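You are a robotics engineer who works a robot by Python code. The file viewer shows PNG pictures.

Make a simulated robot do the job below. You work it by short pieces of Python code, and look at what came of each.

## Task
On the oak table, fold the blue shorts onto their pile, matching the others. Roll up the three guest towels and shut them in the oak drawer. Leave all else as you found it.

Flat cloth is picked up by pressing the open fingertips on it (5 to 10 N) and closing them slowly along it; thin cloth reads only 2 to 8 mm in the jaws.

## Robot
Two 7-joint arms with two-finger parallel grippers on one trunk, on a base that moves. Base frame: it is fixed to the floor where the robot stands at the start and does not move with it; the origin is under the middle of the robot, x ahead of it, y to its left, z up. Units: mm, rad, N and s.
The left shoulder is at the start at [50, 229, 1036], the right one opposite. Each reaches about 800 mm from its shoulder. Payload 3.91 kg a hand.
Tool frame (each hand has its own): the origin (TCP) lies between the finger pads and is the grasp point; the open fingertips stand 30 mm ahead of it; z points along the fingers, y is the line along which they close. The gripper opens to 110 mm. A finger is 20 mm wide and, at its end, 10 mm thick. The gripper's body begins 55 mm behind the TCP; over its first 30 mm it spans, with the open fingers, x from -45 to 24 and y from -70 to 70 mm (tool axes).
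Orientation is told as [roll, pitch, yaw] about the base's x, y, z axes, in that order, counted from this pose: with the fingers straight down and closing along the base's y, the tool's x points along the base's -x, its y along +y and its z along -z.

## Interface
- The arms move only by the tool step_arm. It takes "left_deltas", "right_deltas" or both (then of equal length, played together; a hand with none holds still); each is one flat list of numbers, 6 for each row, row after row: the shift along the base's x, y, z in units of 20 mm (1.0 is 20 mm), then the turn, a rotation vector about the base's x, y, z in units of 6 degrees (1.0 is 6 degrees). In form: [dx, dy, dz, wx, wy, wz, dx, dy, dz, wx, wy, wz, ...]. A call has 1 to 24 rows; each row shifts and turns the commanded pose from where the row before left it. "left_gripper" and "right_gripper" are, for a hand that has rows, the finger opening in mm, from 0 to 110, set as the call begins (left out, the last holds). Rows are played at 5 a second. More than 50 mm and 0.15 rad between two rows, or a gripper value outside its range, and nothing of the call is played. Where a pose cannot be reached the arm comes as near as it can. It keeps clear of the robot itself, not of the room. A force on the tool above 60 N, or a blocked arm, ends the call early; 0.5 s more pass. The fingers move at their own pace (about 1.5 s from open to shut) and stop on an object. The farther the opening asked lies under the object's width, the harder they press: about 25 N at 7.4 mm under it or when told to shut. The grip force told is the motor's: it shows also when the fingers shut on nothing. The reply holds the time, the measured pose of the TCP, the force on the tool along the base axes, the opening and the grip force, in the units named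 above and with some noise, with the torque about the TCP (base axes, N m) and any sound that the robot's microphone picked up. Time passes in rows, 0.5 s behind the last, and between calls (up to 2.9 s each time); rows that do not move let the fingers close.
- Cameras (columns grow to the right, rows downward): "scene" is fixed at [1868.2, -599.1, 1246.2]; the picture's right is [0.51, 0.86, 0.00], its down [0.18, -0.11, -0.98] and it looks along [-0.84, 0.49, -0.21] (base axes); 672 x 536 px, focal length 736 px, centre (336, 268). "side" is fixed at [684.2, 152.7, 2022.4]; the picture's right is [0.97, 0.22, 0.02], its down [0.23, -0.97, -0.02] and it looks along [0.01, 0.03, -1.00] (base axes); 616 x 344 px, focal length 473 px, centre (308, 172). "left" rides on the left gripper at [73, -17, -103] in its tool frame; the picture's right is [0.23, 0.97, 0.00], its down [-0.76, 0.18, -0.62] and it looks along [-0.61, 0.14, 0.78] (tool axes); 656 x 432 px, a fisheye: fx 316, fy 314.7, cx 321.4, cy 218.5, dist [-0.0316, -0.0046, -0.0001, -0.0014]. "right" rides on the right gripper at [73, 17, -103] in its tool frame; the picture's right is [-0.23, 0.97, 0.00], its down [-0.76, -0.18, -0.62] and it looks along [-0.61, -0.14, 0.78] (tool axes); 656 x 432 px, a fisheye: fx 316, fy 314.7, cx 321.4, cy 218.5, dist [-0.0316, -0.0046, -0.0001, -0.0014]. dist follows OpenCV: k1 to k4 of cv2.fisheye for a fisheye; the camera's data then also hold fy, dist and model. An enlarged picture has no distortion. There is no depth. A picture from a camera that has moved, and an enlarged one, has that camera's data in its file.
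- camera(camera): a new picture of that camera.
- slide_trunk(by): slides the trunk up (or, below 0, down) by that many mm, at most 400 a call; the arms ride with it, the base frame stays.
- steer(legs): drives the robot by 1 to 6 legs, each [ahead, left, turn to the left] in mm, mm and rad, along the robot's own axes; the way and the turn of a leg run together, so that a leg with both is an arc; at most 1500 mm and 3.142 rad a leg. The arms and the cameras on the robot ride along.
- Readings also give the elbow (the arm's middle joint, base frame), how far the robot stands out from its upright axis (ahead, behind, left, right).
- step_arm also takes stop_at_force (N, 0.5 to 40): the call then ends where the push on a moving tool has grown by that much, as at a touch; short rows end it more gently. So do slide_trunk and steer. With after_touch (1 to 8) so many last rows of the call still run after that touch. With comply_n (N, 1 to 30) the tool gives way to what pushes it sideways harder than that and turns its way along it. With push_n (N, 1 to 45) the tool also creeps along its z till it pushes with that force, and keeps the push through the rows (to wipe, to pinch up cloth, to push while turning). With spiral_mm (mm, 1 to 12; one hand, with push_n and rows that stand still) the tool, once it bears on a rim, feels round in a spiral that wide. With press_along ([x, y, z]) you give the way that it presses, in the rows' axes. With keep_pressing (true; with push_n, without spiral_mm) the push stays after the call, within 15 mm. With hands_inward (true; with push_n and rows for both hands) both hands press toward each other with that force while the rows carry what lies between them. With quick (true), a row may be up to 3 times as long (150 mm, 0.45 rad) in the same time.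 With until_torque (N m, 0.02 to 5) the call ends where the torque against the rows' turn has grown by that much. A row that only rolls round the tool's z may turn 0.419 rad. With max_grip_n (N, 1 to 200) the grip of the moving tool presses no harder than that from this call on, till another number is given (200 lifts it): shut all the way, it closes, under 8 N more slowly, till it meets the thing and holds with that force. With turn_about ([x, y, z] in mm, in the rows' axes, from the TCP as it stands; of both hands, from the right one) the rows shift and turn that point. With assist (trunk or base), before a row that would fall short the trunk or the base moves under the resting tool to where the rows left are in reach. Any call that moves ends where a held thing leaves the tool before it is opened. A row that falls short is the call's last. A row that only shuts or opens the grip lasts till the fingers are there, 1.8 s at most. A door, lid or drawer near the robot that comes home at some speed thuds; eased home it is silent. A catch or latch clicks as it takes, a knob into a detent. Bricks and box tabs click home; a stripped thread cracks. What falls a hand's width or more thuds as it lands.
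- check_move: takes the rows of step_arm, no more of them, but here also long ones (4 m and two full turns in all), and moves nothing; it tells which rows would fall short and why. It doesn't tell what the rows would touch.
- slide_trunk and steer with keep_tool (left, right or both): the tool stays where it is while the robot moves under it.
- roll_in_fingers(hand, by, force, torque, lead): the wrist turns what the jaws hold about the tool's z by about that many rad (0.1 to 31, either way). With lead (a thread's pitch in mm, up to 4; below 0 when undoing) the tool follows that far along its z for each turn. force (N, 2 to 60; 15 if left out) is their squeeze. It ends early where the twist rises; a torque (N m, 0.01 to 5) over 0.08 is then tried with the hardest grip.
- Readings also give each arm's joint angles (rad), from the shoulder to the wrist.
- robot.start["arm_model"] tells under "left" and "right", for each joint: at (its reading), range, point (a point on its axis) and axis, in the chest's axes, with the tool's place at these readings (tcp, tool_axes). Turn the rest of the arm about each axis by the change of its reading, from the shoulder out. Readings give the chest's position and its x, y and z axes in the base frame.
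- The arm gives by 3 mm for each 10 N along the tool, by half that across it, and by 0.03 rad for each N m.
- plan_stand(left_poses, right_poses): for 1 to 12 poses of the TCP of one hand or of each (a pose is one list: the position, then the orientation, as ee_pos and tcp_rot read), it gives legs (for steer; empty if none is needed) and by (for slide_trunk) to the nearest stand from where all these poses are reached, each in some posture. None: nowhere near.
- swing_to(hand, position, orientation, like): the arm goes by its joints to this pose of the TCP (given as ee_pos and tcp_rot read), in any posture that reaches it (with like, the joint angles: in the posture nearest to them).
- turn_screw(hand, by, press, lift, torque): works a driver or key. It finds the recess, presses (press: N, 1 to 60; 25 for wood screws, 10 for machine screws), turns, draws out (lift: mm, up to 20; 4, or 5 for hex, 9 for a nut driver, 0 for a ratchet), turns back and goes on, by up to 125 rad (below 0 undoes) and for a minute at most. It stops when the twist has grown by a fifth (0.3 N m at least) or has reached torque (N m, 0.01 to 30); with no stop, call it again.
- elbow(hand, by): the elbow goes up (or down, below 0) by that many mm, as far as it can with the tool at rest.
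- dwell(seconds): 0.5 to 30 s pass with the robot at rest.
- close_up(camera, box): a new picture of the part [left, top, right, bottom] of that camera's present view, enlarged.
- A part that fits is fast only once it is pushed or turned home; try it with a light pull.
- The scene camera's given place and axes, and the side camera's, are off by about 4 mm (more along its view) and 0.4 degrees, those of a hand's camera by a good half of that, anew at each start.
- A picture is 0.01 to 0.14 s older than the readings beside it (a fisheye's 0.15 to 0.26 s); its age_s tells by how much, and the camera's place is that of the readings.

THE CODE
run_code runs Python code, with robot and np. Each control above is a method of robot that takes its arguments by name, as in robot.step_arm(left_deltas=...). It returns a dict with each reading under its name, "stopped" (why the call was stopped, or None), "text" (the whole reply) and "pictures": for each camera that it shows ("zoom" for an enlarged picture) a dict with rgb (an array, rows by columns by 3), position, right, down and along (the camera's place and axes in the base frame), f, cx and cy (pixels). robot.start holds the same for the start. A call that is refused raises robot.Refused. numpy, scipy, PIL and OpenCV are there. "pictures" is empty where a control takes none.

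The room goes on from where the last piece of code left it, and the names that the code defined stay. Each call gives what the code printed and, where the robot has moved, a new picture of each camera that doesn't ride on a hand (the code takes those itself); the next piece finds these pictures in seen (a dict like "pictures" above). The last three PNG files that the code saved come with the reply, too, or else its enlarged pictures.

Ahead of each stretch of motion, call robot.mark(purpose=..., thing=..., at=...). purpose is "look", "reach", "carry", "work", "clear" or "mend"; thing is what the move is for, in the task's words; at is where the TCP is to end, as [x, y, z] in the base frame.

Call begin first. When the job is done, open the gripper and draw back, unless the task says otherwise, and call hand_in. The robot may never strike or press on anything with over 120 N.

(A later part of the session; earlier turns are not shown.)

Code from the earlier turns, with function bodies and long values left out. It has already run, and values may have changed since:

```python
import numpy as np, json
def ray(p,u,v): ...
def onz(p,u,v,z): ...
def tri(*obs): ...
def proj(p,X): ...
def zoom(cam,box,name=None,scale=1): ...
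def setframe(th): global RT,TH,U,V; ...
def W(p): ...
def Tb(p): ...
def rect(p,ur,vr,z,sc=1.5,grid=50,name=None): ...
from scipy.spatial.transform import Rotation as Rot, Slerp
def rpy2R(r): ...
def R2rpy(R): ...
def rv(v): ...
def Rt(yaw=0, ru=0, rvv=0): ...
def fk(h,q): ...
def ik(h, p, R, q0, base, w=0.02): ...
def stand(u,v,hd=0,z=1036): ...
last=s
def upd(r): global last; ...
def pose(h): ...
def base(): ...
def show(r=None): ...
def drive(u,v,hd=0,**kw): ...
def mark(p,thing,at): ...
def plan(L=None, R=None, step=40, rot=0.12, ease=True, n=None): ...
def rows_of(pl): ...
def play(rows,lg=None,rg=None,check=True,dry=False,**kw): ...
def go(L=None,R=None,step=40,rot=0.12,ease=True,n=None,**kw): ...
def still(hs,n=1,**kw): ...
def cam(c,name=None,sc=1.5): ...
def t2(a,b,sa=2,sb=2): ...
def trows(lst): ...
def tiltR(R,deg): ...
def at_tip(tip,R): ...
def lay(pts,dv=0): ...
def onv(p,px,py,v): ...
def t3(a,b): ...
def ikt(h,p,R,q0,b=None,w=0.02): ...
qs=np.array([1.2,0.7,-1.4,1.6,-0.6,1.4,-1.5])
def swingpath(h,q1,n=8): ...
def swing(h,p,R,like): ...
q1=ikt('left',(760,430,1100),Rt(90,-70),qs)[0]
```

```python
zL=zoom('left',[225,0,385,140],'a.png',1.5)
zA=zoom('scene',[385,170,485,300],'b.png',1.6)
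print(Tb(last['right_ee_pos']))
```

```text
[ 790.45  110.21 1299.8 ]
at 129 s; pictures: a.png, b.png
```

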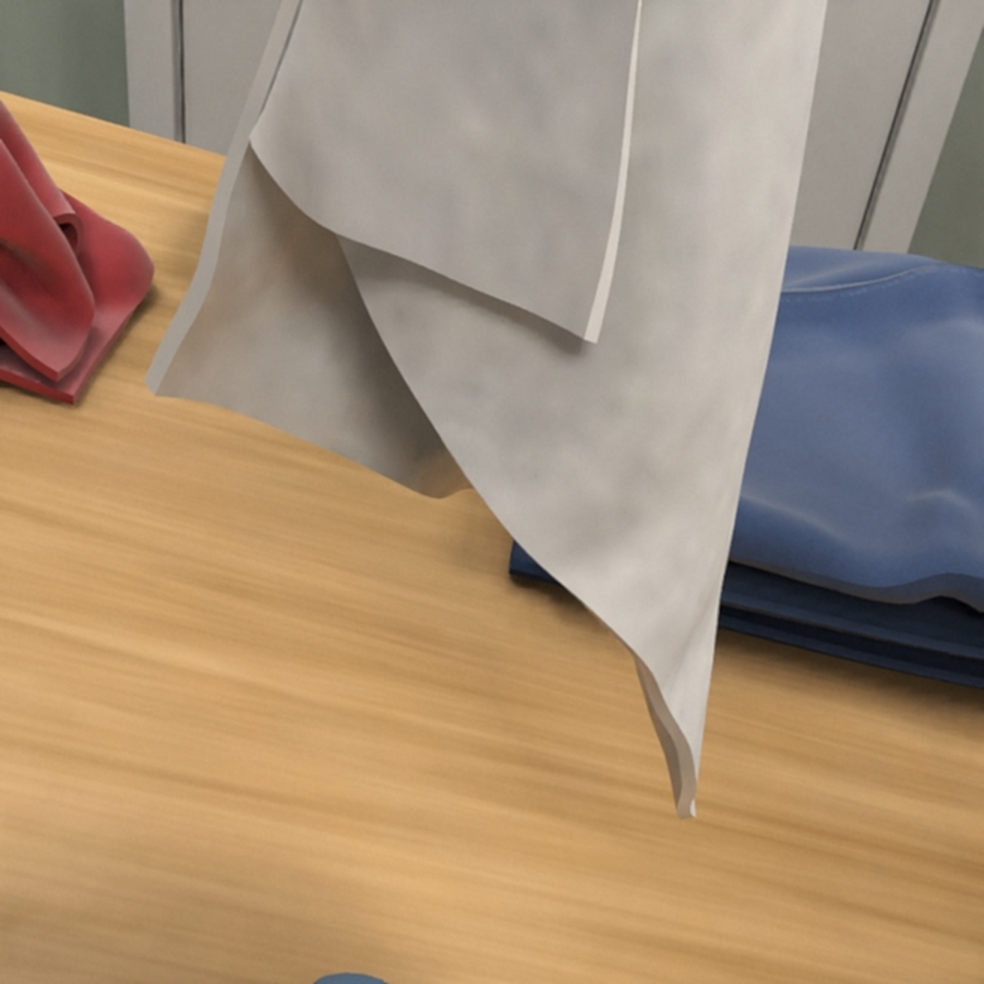

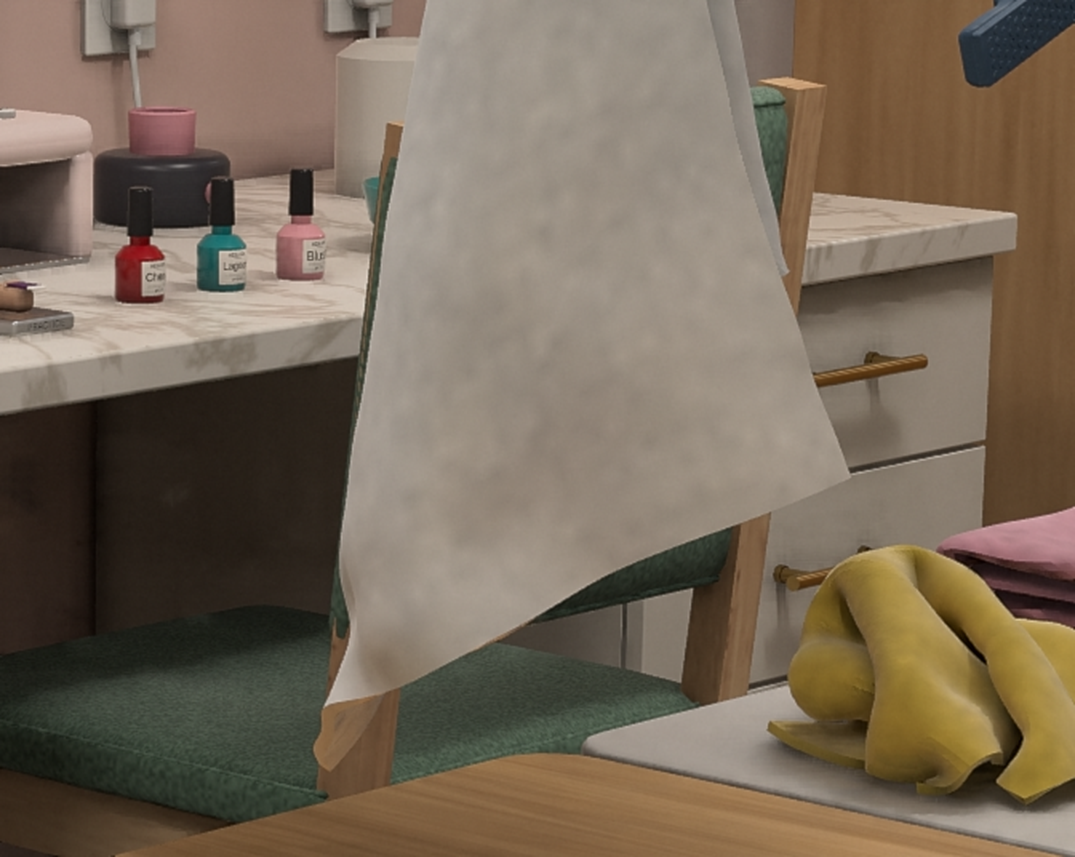

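```python
zL=zoom('left',[225,0,385,140],'a.png',1.5)
zA=zoom('scene',[360,70,510,310],'b.png',1.8)
zT=zoom('side',[290,75,410,175],'c.png',1.5)
```

```text
at 132 s; pictures: a.png, b.png, c.png
```

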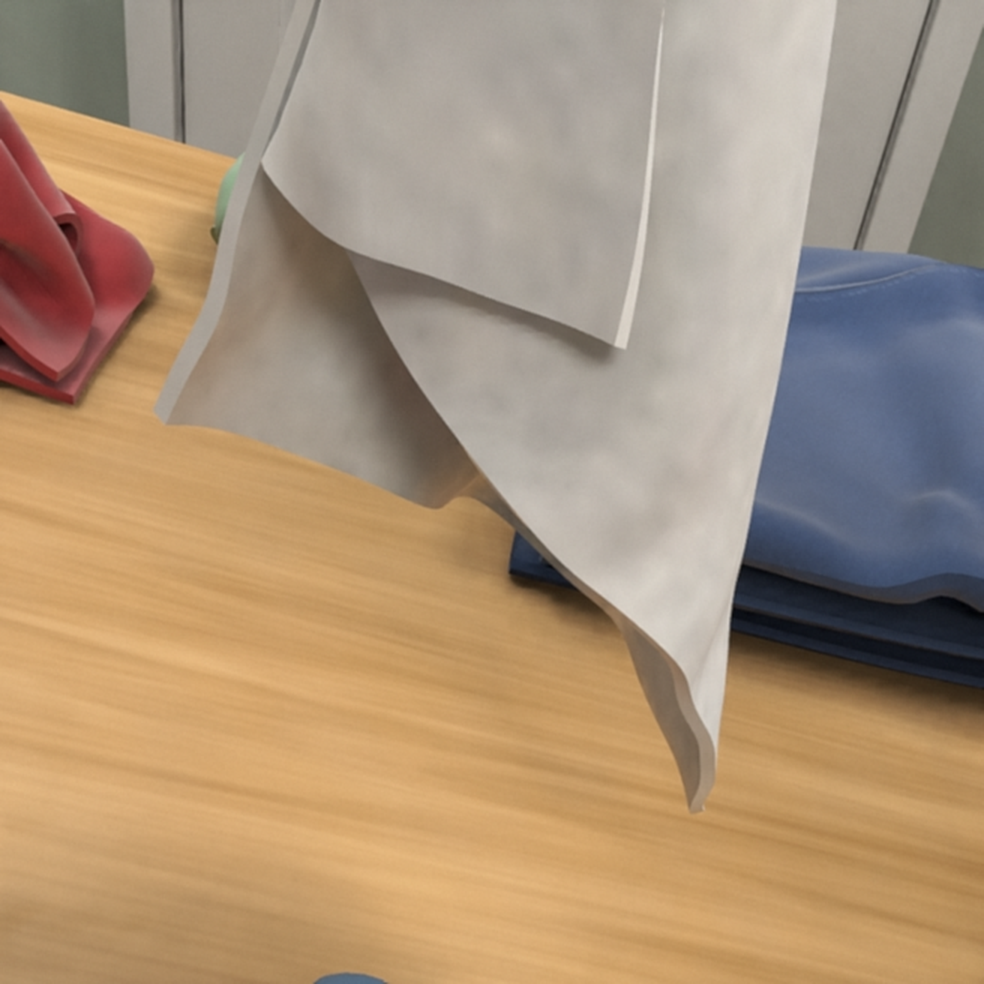

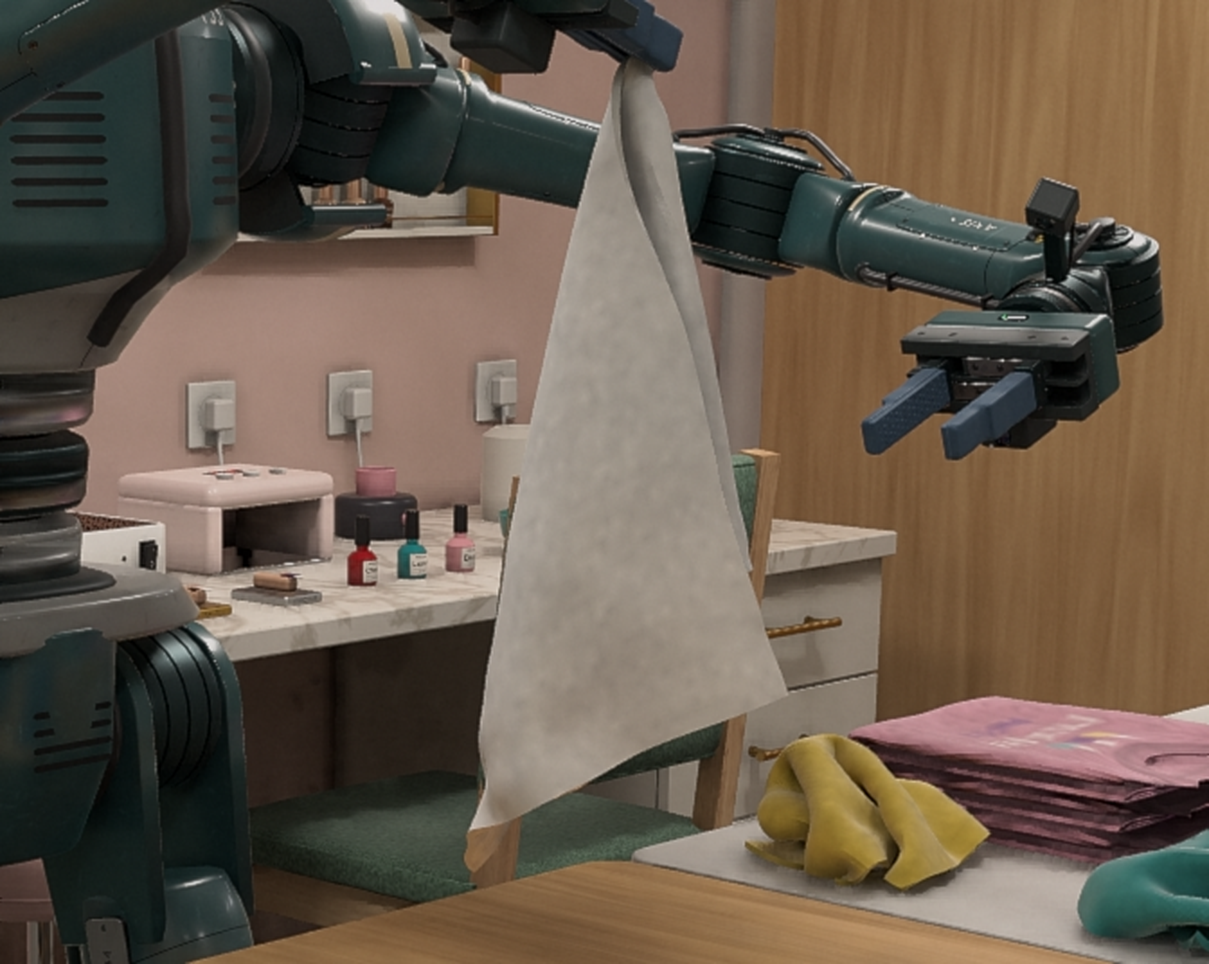

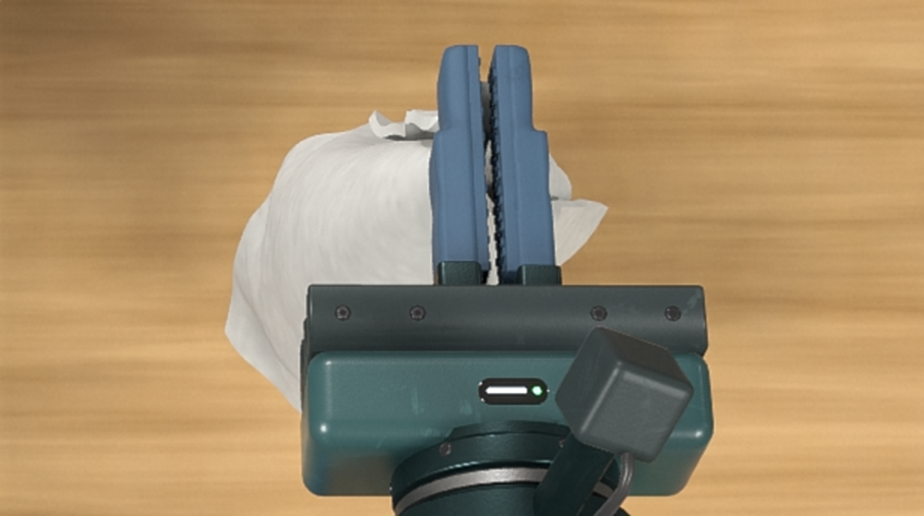

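```python
def tt(*o):
    x,e=tri(*[(p,u/sc,v/sc) for p,sc,u,v in o]);return Tb(x).round(0),e
A=np.array([790,125,1285.])
for n,o in[('D',[(zA,1.8,787,692),(zL,1.5,162,415),(zT,1.5,607,208)]),('C',[(zA,1.8,470,868),(zL,1.5,698,810),(zT,1.5,226,335)]),('C2',[(zA,1.8,470,868),(zL,1.5,698,810)]),('B',[(zL,1.5,622,347),(zT,1.5,373,115)]),('fold',[(zL,1.5,263,165),(zA,1.8,750,572)])]:
    x,e=tt(*o);print(n,x,e,np.linalg.norm(x-A).round(0))
```

```text
D [870. 140. 998.] [3.4, 6.0, 3.2] 298.0
C [712.  96. 893.] [3.7, 4.3, 1.0] 401.0
C2 [712.  95. 893.] [4.0, 4.0] 401.0
B [ 768.  170. 1054.] [2.2, 2.2] 236.0
fold [ 845.  142. 1053.] [3.5, 3.5] 239.0
at 132 s; pictures: none, as the robot has not moved
```

```python
def Rdir(az,pitch,roll=0):
    # fingers point to azimuth az (deg, table frame), pitch deg below level; camera up; roll about tool z
    a,p=np.radians(az),np.radians(pitch)
    z=np.array([np.cos(a)*np.cos(p),np.sin(a)*np.cos(p),-np.sin(p)]);y=np.array([np.sin(a),-np.cos(a),0]);x=np.cross(y,z)
    return RT@np.stack([x,y,z],1)@rv([0,0,np.radians(roll)])
print(np.abs(Rdir(-90,20)-Rt(90,-70)).max())
Rg=Rdir(-30,15);zg=(RT.T@Rg)[:,2]
B=np.array([768,170,1075.])
mark('reach','guest towel',B)
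kw=dict(L=[((715,300,1105),Rdir(-55,18)),(B-75*zg,Rg)])
go(**kw,lg=44);show()
robot.dwell(seconds=0.5) if False else None
pl=cam('left','a.png')
zT=zoom('side',[280,70,400,170],'b.png',1.5)
```

```text
2.220446049250313e-16
L [ 705.2  206.2 1094. ] z [ 0.84 -0.48 -0.26] y [-0.49 -0.87  0.  ] F [ 0.1  1.4 -0.7] w 44.4 g 0.0 q [ 1.58  0.6  -2.13  2.26 -0.26 -1.14 -1.22]
R [ 790.5  110.4 1299.7] z [ 0.    0.94 -0.34] y [ 1. -0. -0.] F [-0.9 -3.  -0.1] w 3.5 g 25.0 q [ 1.37  0.64 -0.97  1.42 -0.91  1.17 -0.87]
base [256.2 174.1] 0.4 chest z 1281.1 t 134.3 stopped None
  >> left joints allow a turn about the tool's z of: [2.269, -5.585] | stops so far: 1
at 135 s; pictures: scene, side, a.png, b.png
```

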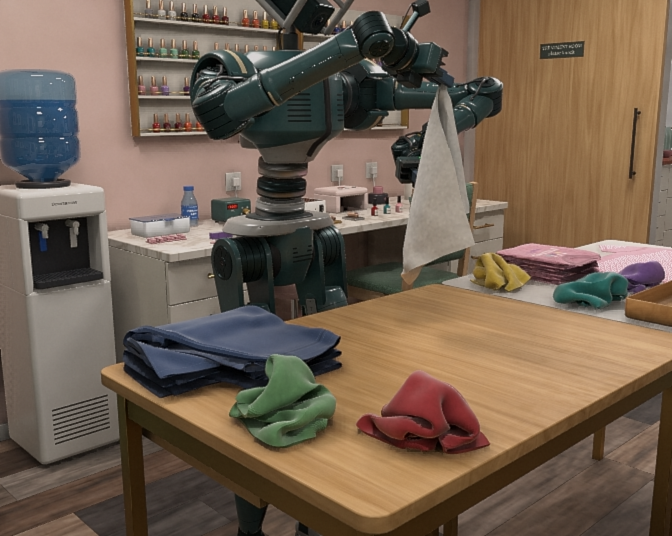

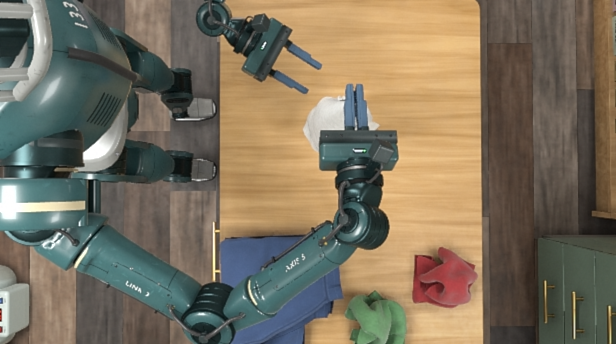

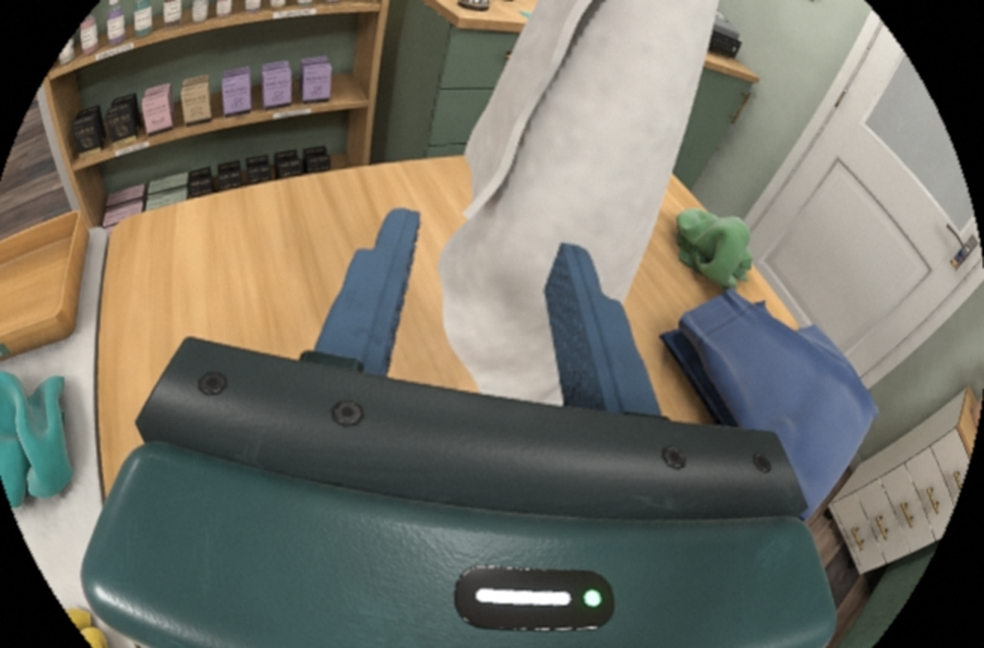

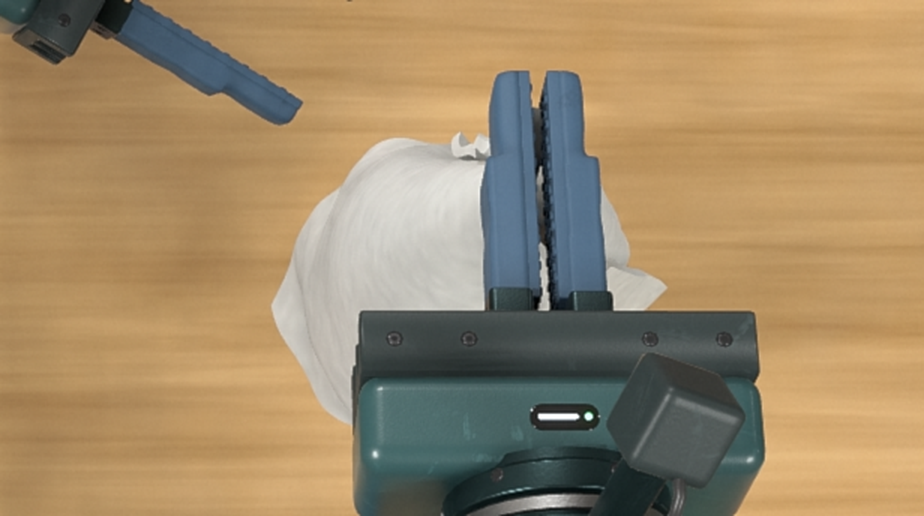

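```python
pR,RR=pose('right')
go(L=[((715,280,1075),Rdir(-62,17)),((780,270,1040),Rdir(-98,18))],R=[((748,103,1300),rv([0,0,np.radians(15)])@RR),((705,95,1300),rv([0,0,np.radians(30)])@RR)],step=14,rot=0.09,lg=56);show()
```

```text
L [ 779.8  269.9 1040.7] z [-0.14 -0.94 -0.31] y [-0.99  0.15 -0.  ] F [ 0.1  0.6 -0.3] w 56.6 g 0.1 q [ 0.98  0.6  -1.1   1.15 -0.78  1.24 -1.58]
R [ 704.7   95.1 1300.3] z [-0.47  0.81 -0.34] y [ 0.87  0.5  -0.  ] F [-0.9 -3.   0.5] w 3.5 g 25.6 q [ 1.34  0.59 -0.91  1.4  -0.69  1.6  -1.07]
base [256.2 174.1] 0.4 chest z 1280.9 t 139.8 stopped None
  >> left joints allow a turn about the tool's z of: [1.571, -5.236] | right joints allow a turn about the tool's z of: [4.887, -2.094] | stops so far: 1
at 140 s; pictures: scene, side
```

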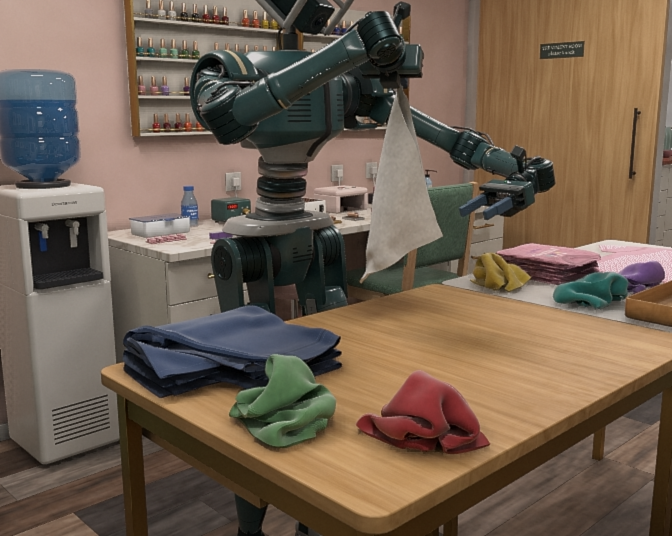

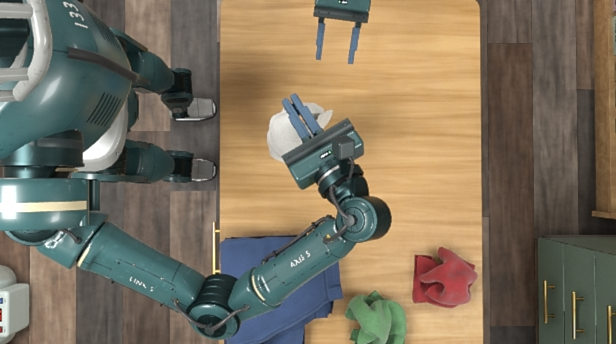

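```python
pl=cam('left','a.png')
zT=zoom('side',[250,60,390,170],'b.png',1.5)
zA=zoom('scene',[330,140,510,310],'c.png',1.5)
```

```text
at 141 s; pictures: a.png, b.png, c.png
```

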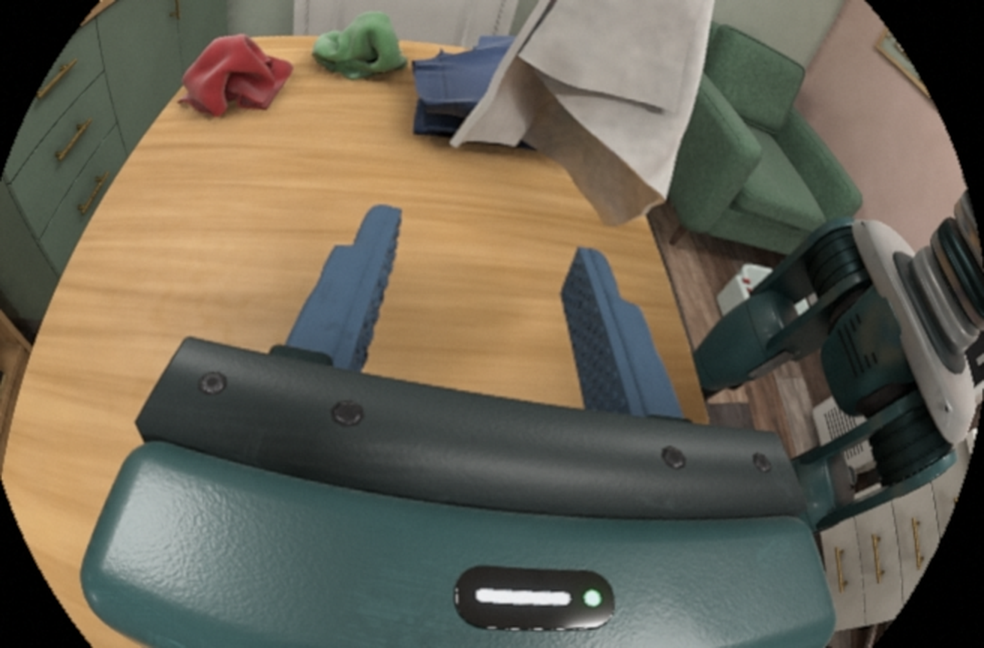

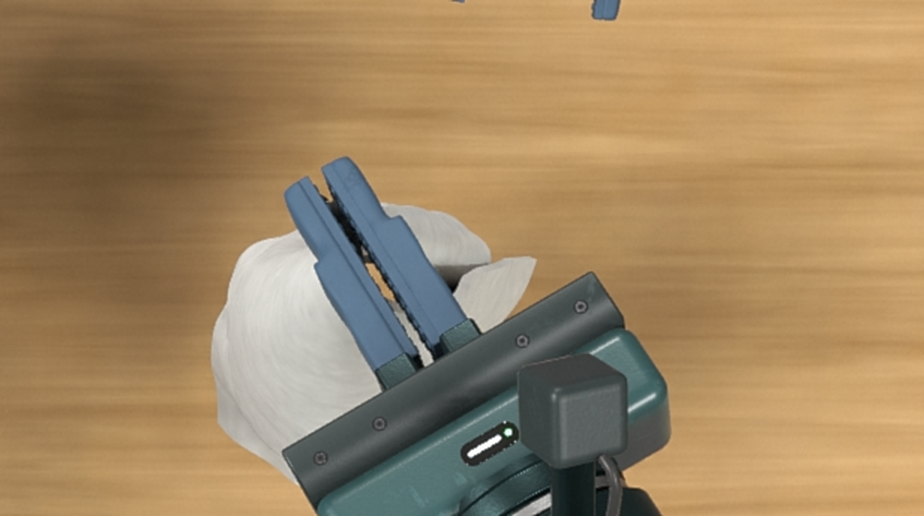

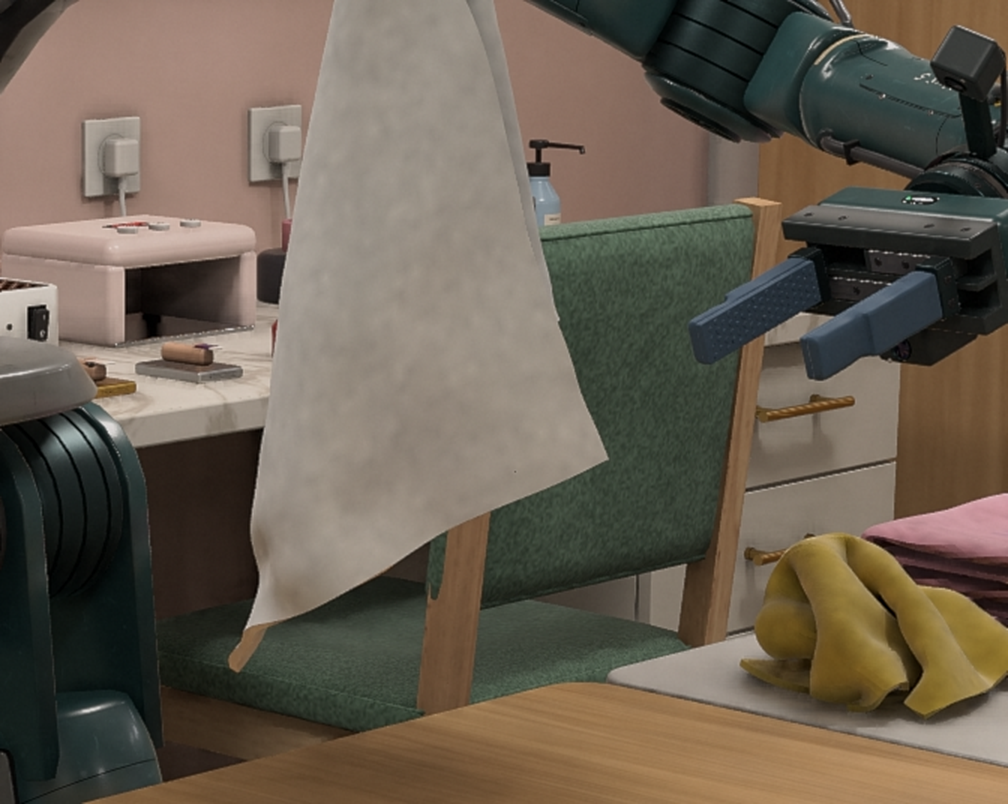

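```python
D,e=tt((zA,1.5,608,459),(zT,1.5,536,258),(pl,1.5,455,145));print(D,e)
def plane_dir(obs):
    # direction of a 3D line seen as two pixels in each of several pictures
    N=[]
    for p,sc,a,b in obs:
        n=np.cross(ray(p,a[0]/sc,a[1]/sc)[1],ray(p,b[0]/sc,b[1]/sc)[1]);N.append(n/np.linalg.norm(n))
    return Tb(np.linalg.svd(np.array(N))[2][-1])
e1=plane_dir([(zA,1.5,(608,459),(575,385)),(zT,1.5,(536,258),(500,260)),(pl,1.5,(455,145),(485,95))]);e1*=np.sign(e1[2])
e2=plane_dir([(zA,1.5,(608,459),(510,502)),(zT,1.5,(536,258),(512,308)),(pl,1.5,(455,145),(515,144))]);e2*=-np.sign(e2[1])
print(e1,e2,e1@e2,np.cross(e1,e2))
```

```text
[779. 140. 998.] [3.5, 2.0, 4.4]
[-0.34 -0.19  0.92] [-0.44 -0.8  -0.41] -0.07901642273668812 [ 0.81 -0.54  0.19]
at 141 s; pictures: none, as the robot has not moved
```

```python
Rg=Rdir(-110,22);zg=(RT.T@Rg)[:,2]
G=D+19*e1+3*e2+[2,-2,0]
go(L=[(G-55*zg,Rg),(G,Rg)],step=20,lg=50);show()
pl=cam('left','a.png')
zT=zoom('side',[280,60,400,150],'b.png',1.5)
```

```text
L [ 773.9  132.2 1013.3] z [-0.32 -0.87 -0.37] y [-0.94  0.34  0.  ] F [ 0.2  0.6 -0.1] w 50.6 g 0.0 q [ 1.06  0.2  -1.2   0.85 -0.89  1.29 -1.62]
R [ 705.1   95.1 1300. ] z [-0.47  0.81 -0.34] y [ 0.87  0.5  -0.  ] F [-1.2 -2.9  0. ] w 3.5 g 25.1 q [ 1.34  0.59 -0.91  1.4  -0.69  1.61 -1.07]
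base [256.2 174.1] 0.4 chest z 1280.9 t 143.4 stopped None
  >> left joints allow a turn about the tool's z of: [1.396, -5.061] | stops so far: 1
at 144 s; pictures: scene, side, a.png, b.png
```

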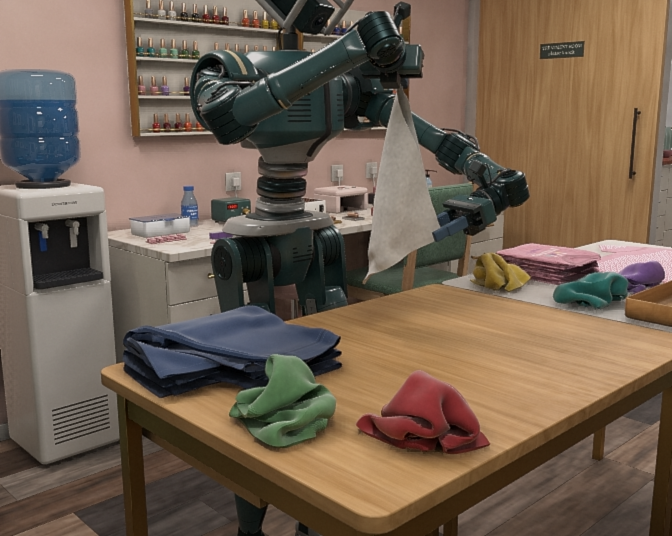

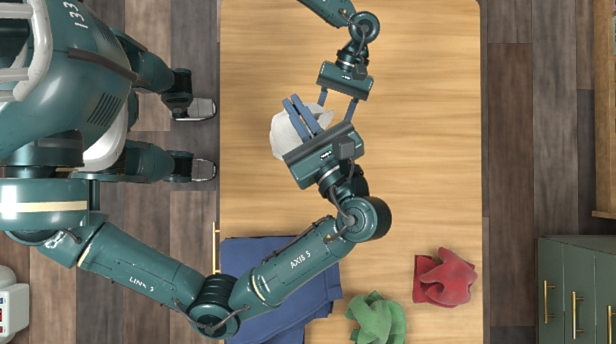

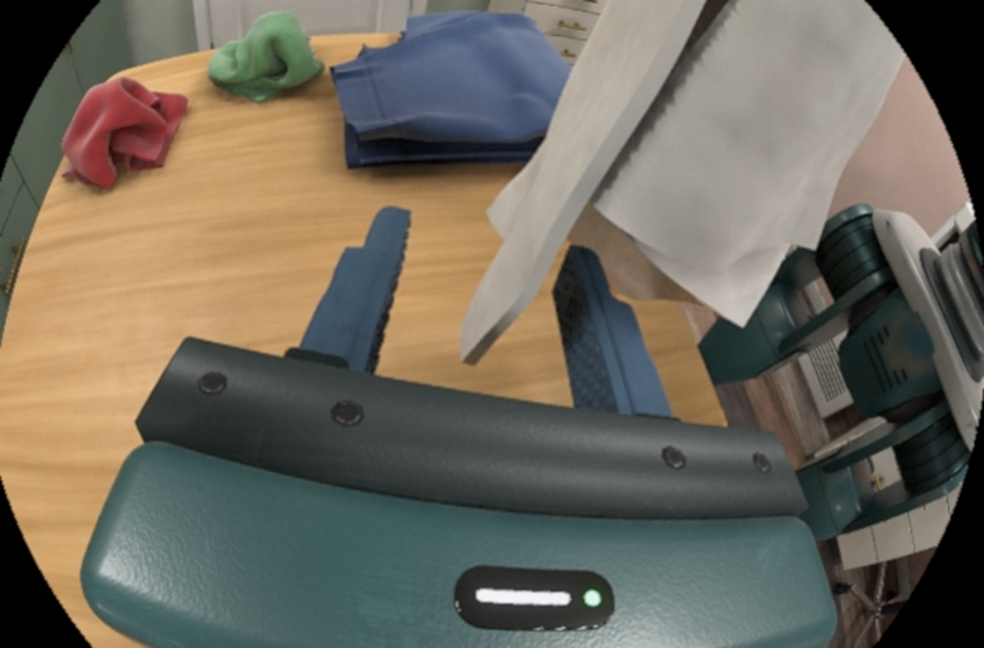

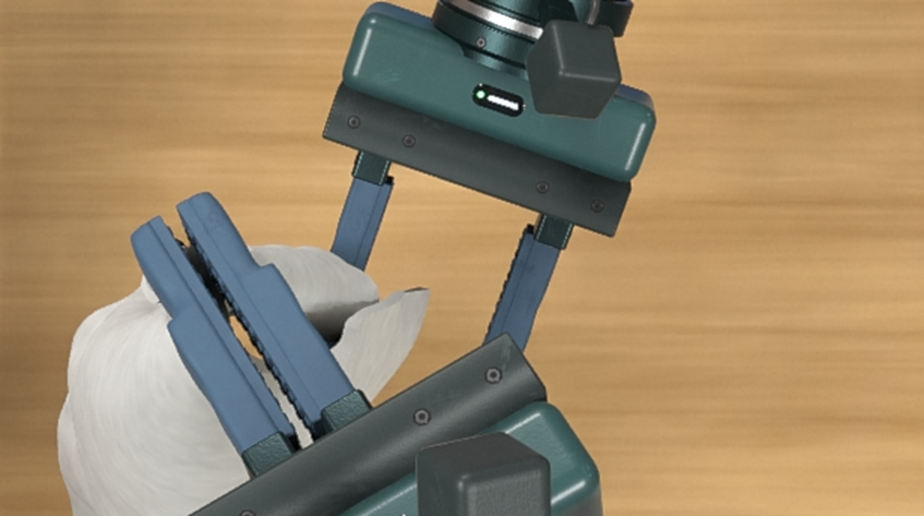

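```python
still(['left'],4,lg=0);show()
mark('work','guest towel',(620,315,1140))
pL,RL=pose('left');pR,RR=pose('right')
gR=lambda p,R:np.array(p)+(RT.T@R)@np.array([-8,0,15])
gL=lambda p,R:np.array(p)+(RT.T@R)@np.array([10,0,12])
print(np.linalg.norm(gR(pR,RR)-gL(pL,RL)))
def hold2(c,ang,d,RLn,RRn):
    # grip points d apart about centre c, edge tilted ang deg (right end up)
    a=np.radians(ang);e=np.array([0,np.cos(a),-np.sin(a)])*d/2
    return (np.array(c)+e-gL([0,0,0],RLn),RLn),(np.array(c)-e-gR([0,0,0],RRn),RRn)
w=[hold2((700,150,1150),55,262,Rdir(-98,35),Rdir(105,18)),hold2((660,170,1140),25,266,Rdir(-90,52),Rdir(90,15)),hold2((630,175,1135),0,270,Rdir(-90,65),Rdir(90,15))]
go(L=[a for a,b in w],R=[b for a,b in w],step=18,rot=0.09);show()
zA=zoom('scene',[300,90,520,330],'a.png',1.5)
pl=cam('left','b.png');pr=cam('right','c.png')
```

```text
L [ 773.8  131.9 1013.7] z [-0.32 -0.87 -0.37] y [-0.94  0.34  0.  ] F [ 0.3  0.7 -0.2] w 3.5 g 25.2 q [ 1.06  0.2  -1.2   0.85 -0.89  1.29 -1.62]
R [ 705.2   94.9 1300. ] z [-0.47  0.81 -0.34] y [ 0.87  0.5  -0.  ] F [-1.  -2.7  0. ] w 3.5 g 24.9 q [ 1.34  0.59 -0.91  1.4  -0.69  1.61 -1.07]
base [256.2 174.1] 0.4 chest z 1280.9 t 145.7 stopped None
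  >> left joints allow a turn about the tool's z of: [1.396, -5.061] | stops so far: 1
277.9107051397206
L [ 628.7  324.1 1142.4] z [ 0.   -0.42 -0.91] y [-1. -0. -0.] F [ 0.7 -0.4 -0.6] w 3.2 g 25.0 q [ 1.48  1.03 -1.34  2.16 -1.34  1.34 -0.46]
R [ 629.5   27.6 1146.6] z [-0.    0.97 -0.26] y [ 1.  0. -0.] F [-0.7 -1.9  0.1] w 3.5 g 24.6 q [ 0.66  1.23 -0.81  2.06 -0.65  0.88 -1.32]
base [256.2 174.1] 0.4 chest z 1281.0 t 149.9 stopped None
  >> left joints allow a turn about the tool's z of: [2.443, -3.491] | right joints allow a turn about the tool's z of: [4.712, -2.094] | stops so far: 1
at 151 s; pictures: scene, side, a.png, b.png, c.png
```

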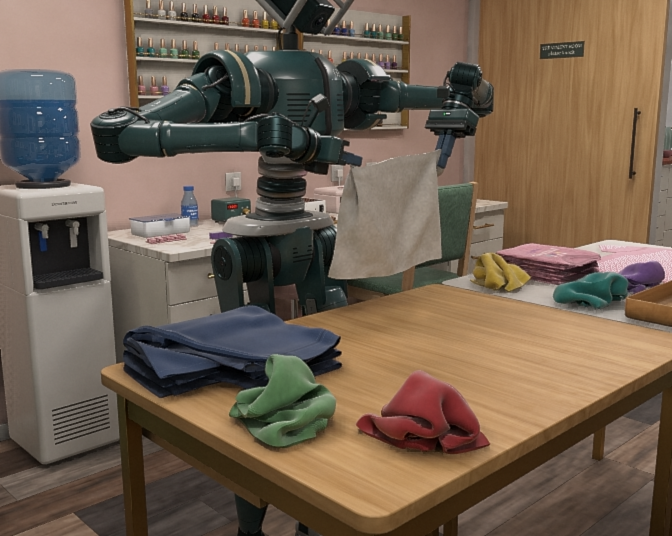

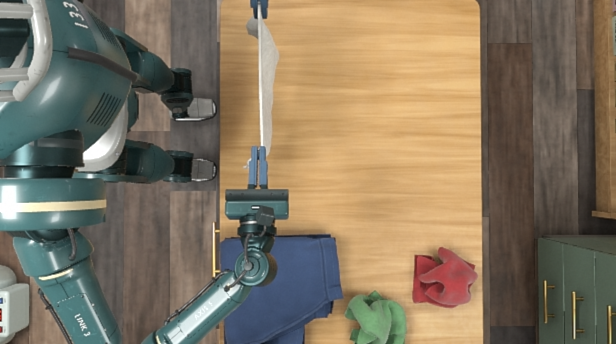

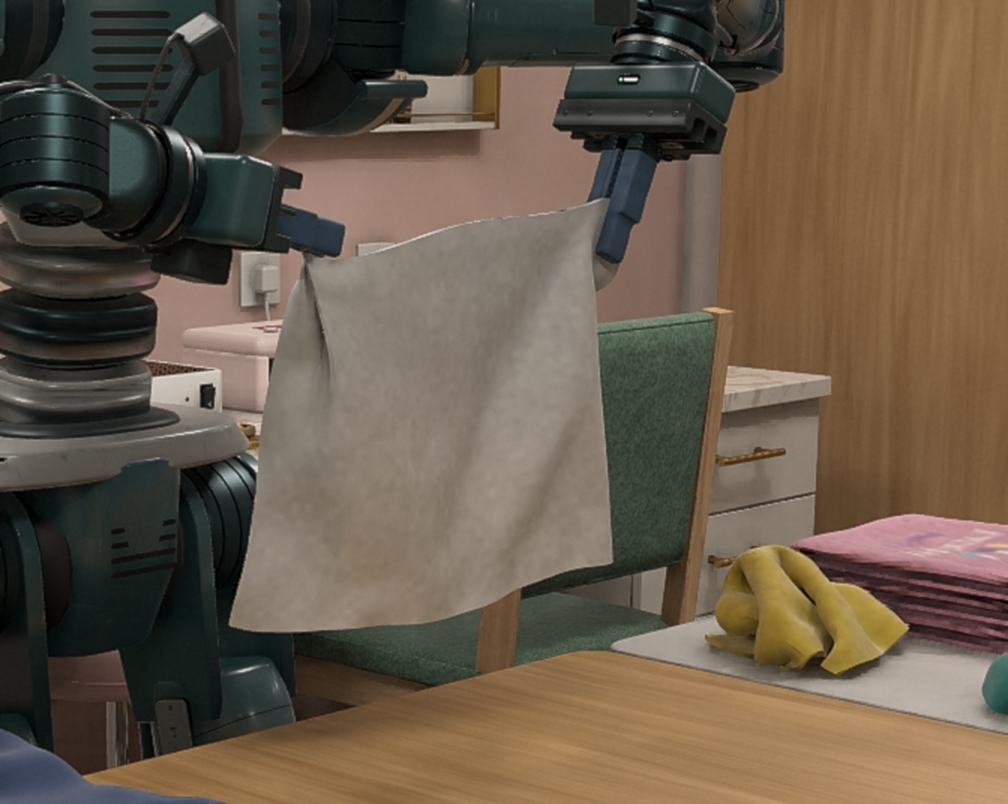

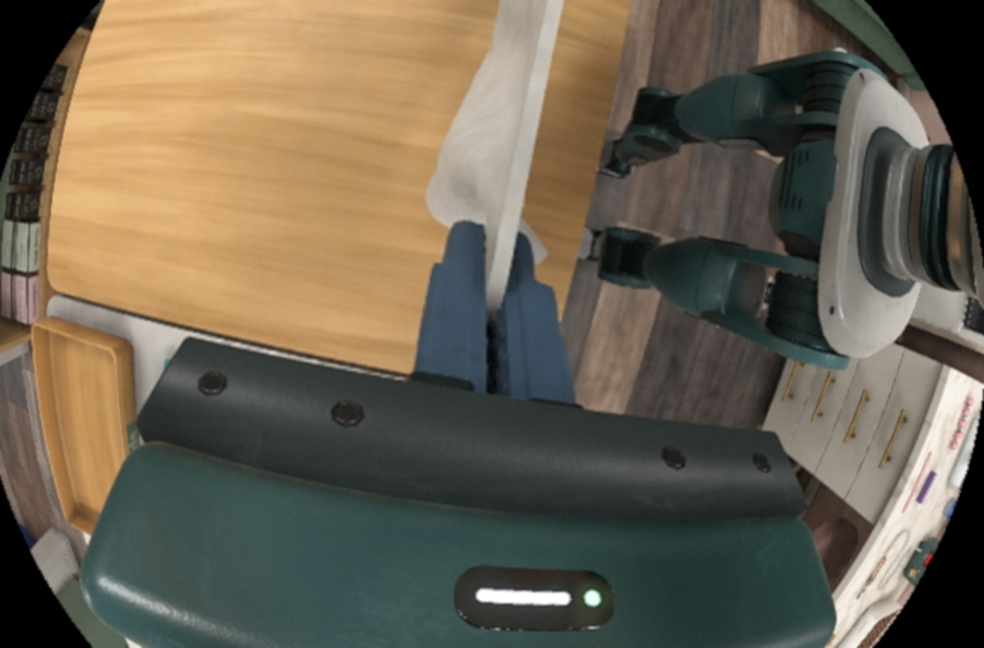

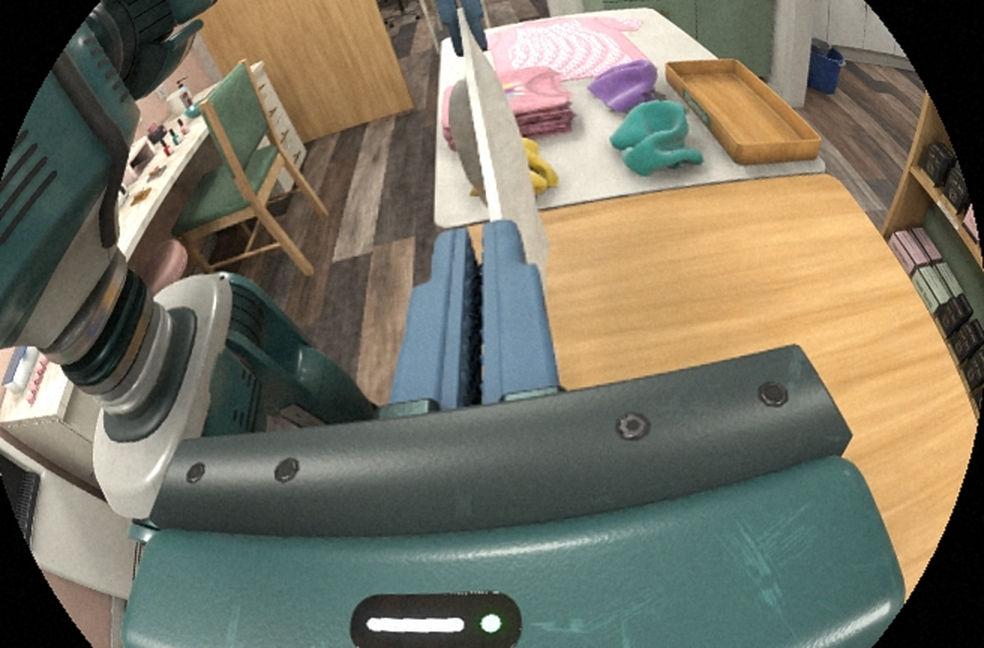

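```python
print(onv(zA,230/1.5,626/1.5,15),onv(zA,612/1.5,562/1.5,320))
w=[hold2((572,175,1085),0,272,Rdir(-90,65),Rdir(90,18)),hold2((590,175,1040),0,272,Rdir(-88,65),Rdir(88,22)),hold2((675,175,965),0,272,Rdir(-84,65),Rdir(84,28)),hold2((765,175,880),0,272,Rdir(-80,65),Rdir(80,34)),hold2((822,175,820),0,272,Rdir(-78,65),Rdir(76,38))]
go(L=[a for a,b in w],R=[b for a,b in w],step=22,rot=0.09);show()
zA=zoom('scene',[300,220,540,380],'a.png',1.5)
T=cam('side');rect(T,(480,950),(-50,400),800,sc=2,name='b.png')
```

```text
[582.82  15.   900.21] [641.98 320.   907.09]
L [819.5 322.7 832.8] z [ 0.08 -0.42 -0.9 ] y [-0.98 -0.21  0.01] F [-3.3 -1.5 13.3] w 3.2 g 24.8 q [ 1.01  0.42 -1.45  0.86 -1.46  0.92 -1.1 ]
R [819.6  33.1 837.1] z [ 0.19  0.77 -0.61] y [ 0.97 -0.24  0.  ] F [-0.9  0.3  1. ] w 3.2 g 25.1 q [ 0.79  0.44 -1.07  0.76 -1.1   0.92 -1.63]
base [256.1 174.1] 0.4 chest z 1281.4 t 156.6 stopped None
  >> left joints allow a turn about the tool's z of: [1.745, -4.189] | right joints allow a turn about the tool's z of: [4.887, -1.396] | stops so far: 1
at 157 s; pictures: scene, side, a.png, b.png
```

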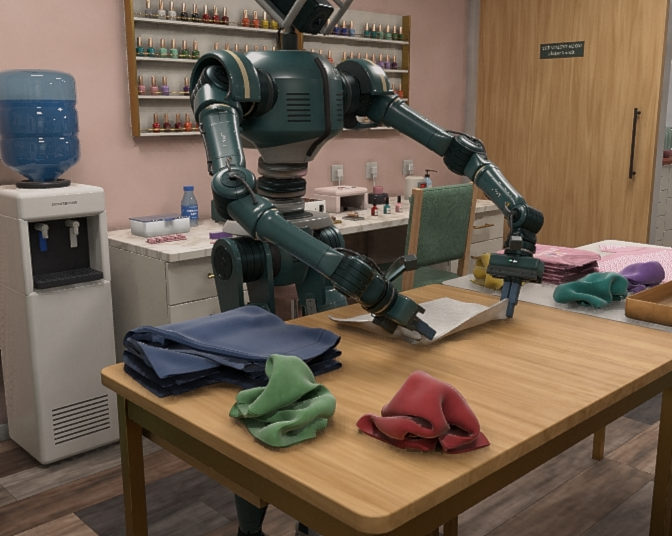

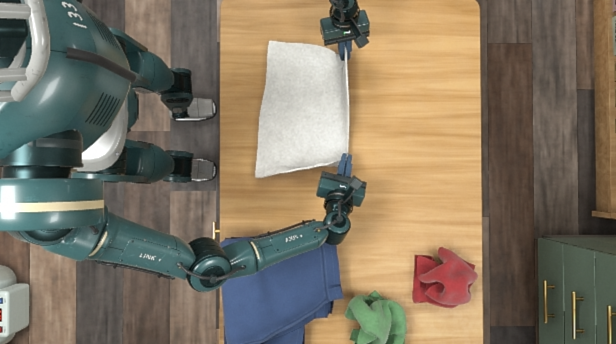

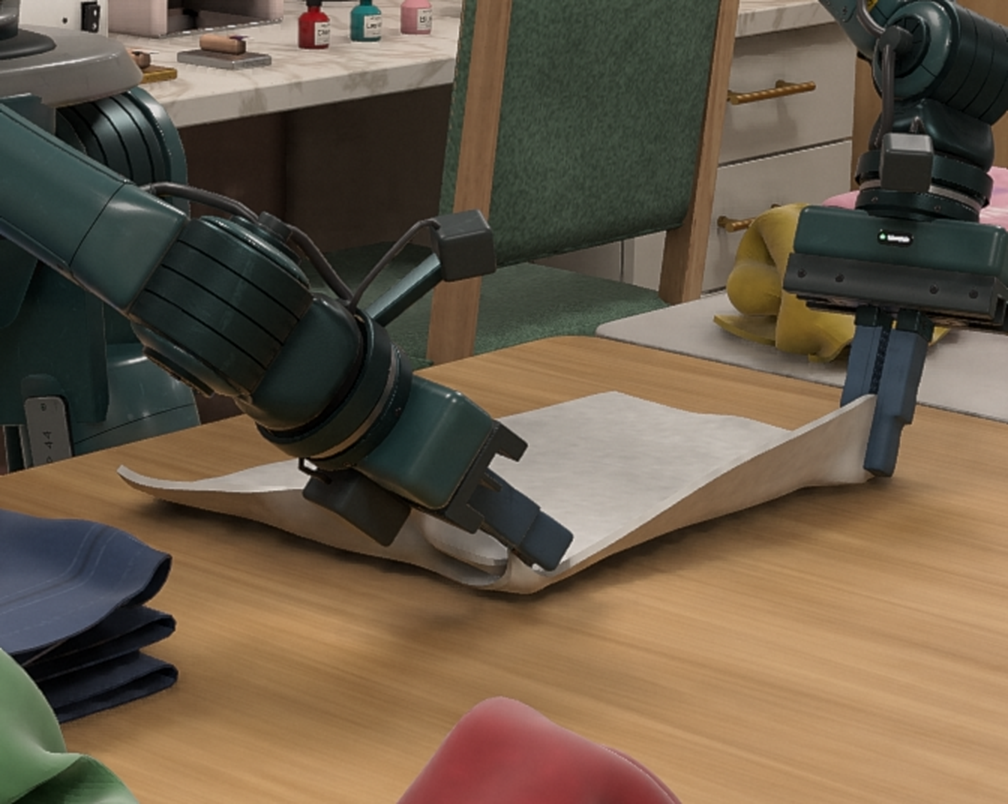

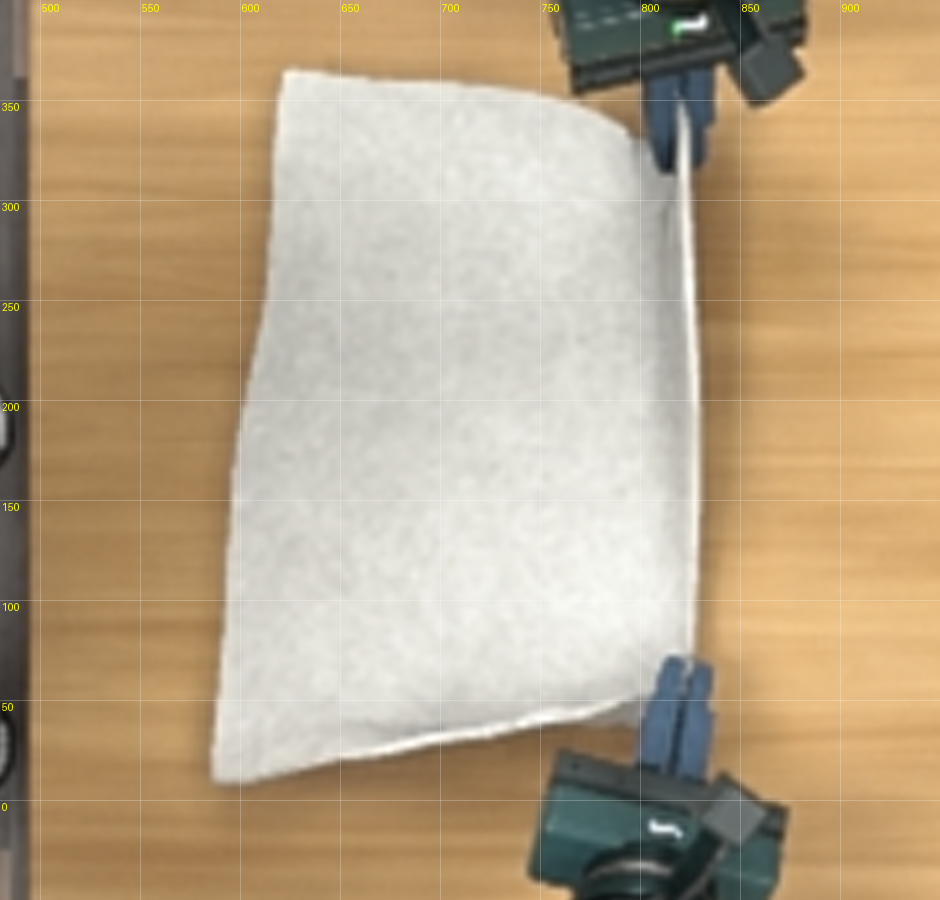

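```python
def hold3(c,az,d,RLn,RRn,dzL=0):
    # grip points d apart about c; az = direction from right grip to left grip
    a=np.radians(az);e=np.array([np.cos(a),np.sin(a),0])*d/2
    return (np.array(c)+e+[0,0,dzL]-gL([0,0,0],RLn),RLn),(np.array(c)-e-gR([0,0,0],RRn),RRn)
w=[hold3((795,165,885),93,270,Rdir(-75,67),Rdir(78,34),6),
   hold3((735,130,1010),115,268,Rdir(-58,72),Rdir(80,26),4),
   hold3((705,80,1075),150,268,Rdir(-28,80),Rdir(85,22)),
   hold3((700,45,1062),178,270,Rdir(0,85),Rdir(85,22)),
   hold3((700,70,1022),180,270,Rdir(0,85),Rdir(80,25)),
   hold3((700,150,955),180,270,Rdir(0,82),Rdir(70,30)),
   hold3((700,240,878),180,270,Rdir(0,78),Rdir(58,35),3),
   hold3((700,297,821),180,270,Rdir(0,75),Rdir(50,38),8)]
pl_=plan([a for a,b in w],[b for a,b in w],step=24,rot=0.1);rw=rows_of(pl_);print(len(rw['left']))
def check_all(rw,stride=3):
    n=len(next(iter(rw.values())));k=int(np.ceil(n/24));out={}
    for h,r in rw.items():
        rr=[]
        for i in range(0,n,k):
            seg=r[i:i+k];R_=Rot.identity()
            for x in seg: R_=Rot.from_rotvec(x[3:]*np.radians(6))*R_
            rr.append(np.r_[seg[:,:3].sum(0),R_.as_rotvec()/np.radians(6)])
        out[h+'_deltas']=[float(x) for x in np.array(rr).ravel()]
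    return k,robot.check_move(**out)['text']
print(check_all(rw))
```

```text
39
(2, 'every row is in reach')
at 157 s; pictures: scene, side
```

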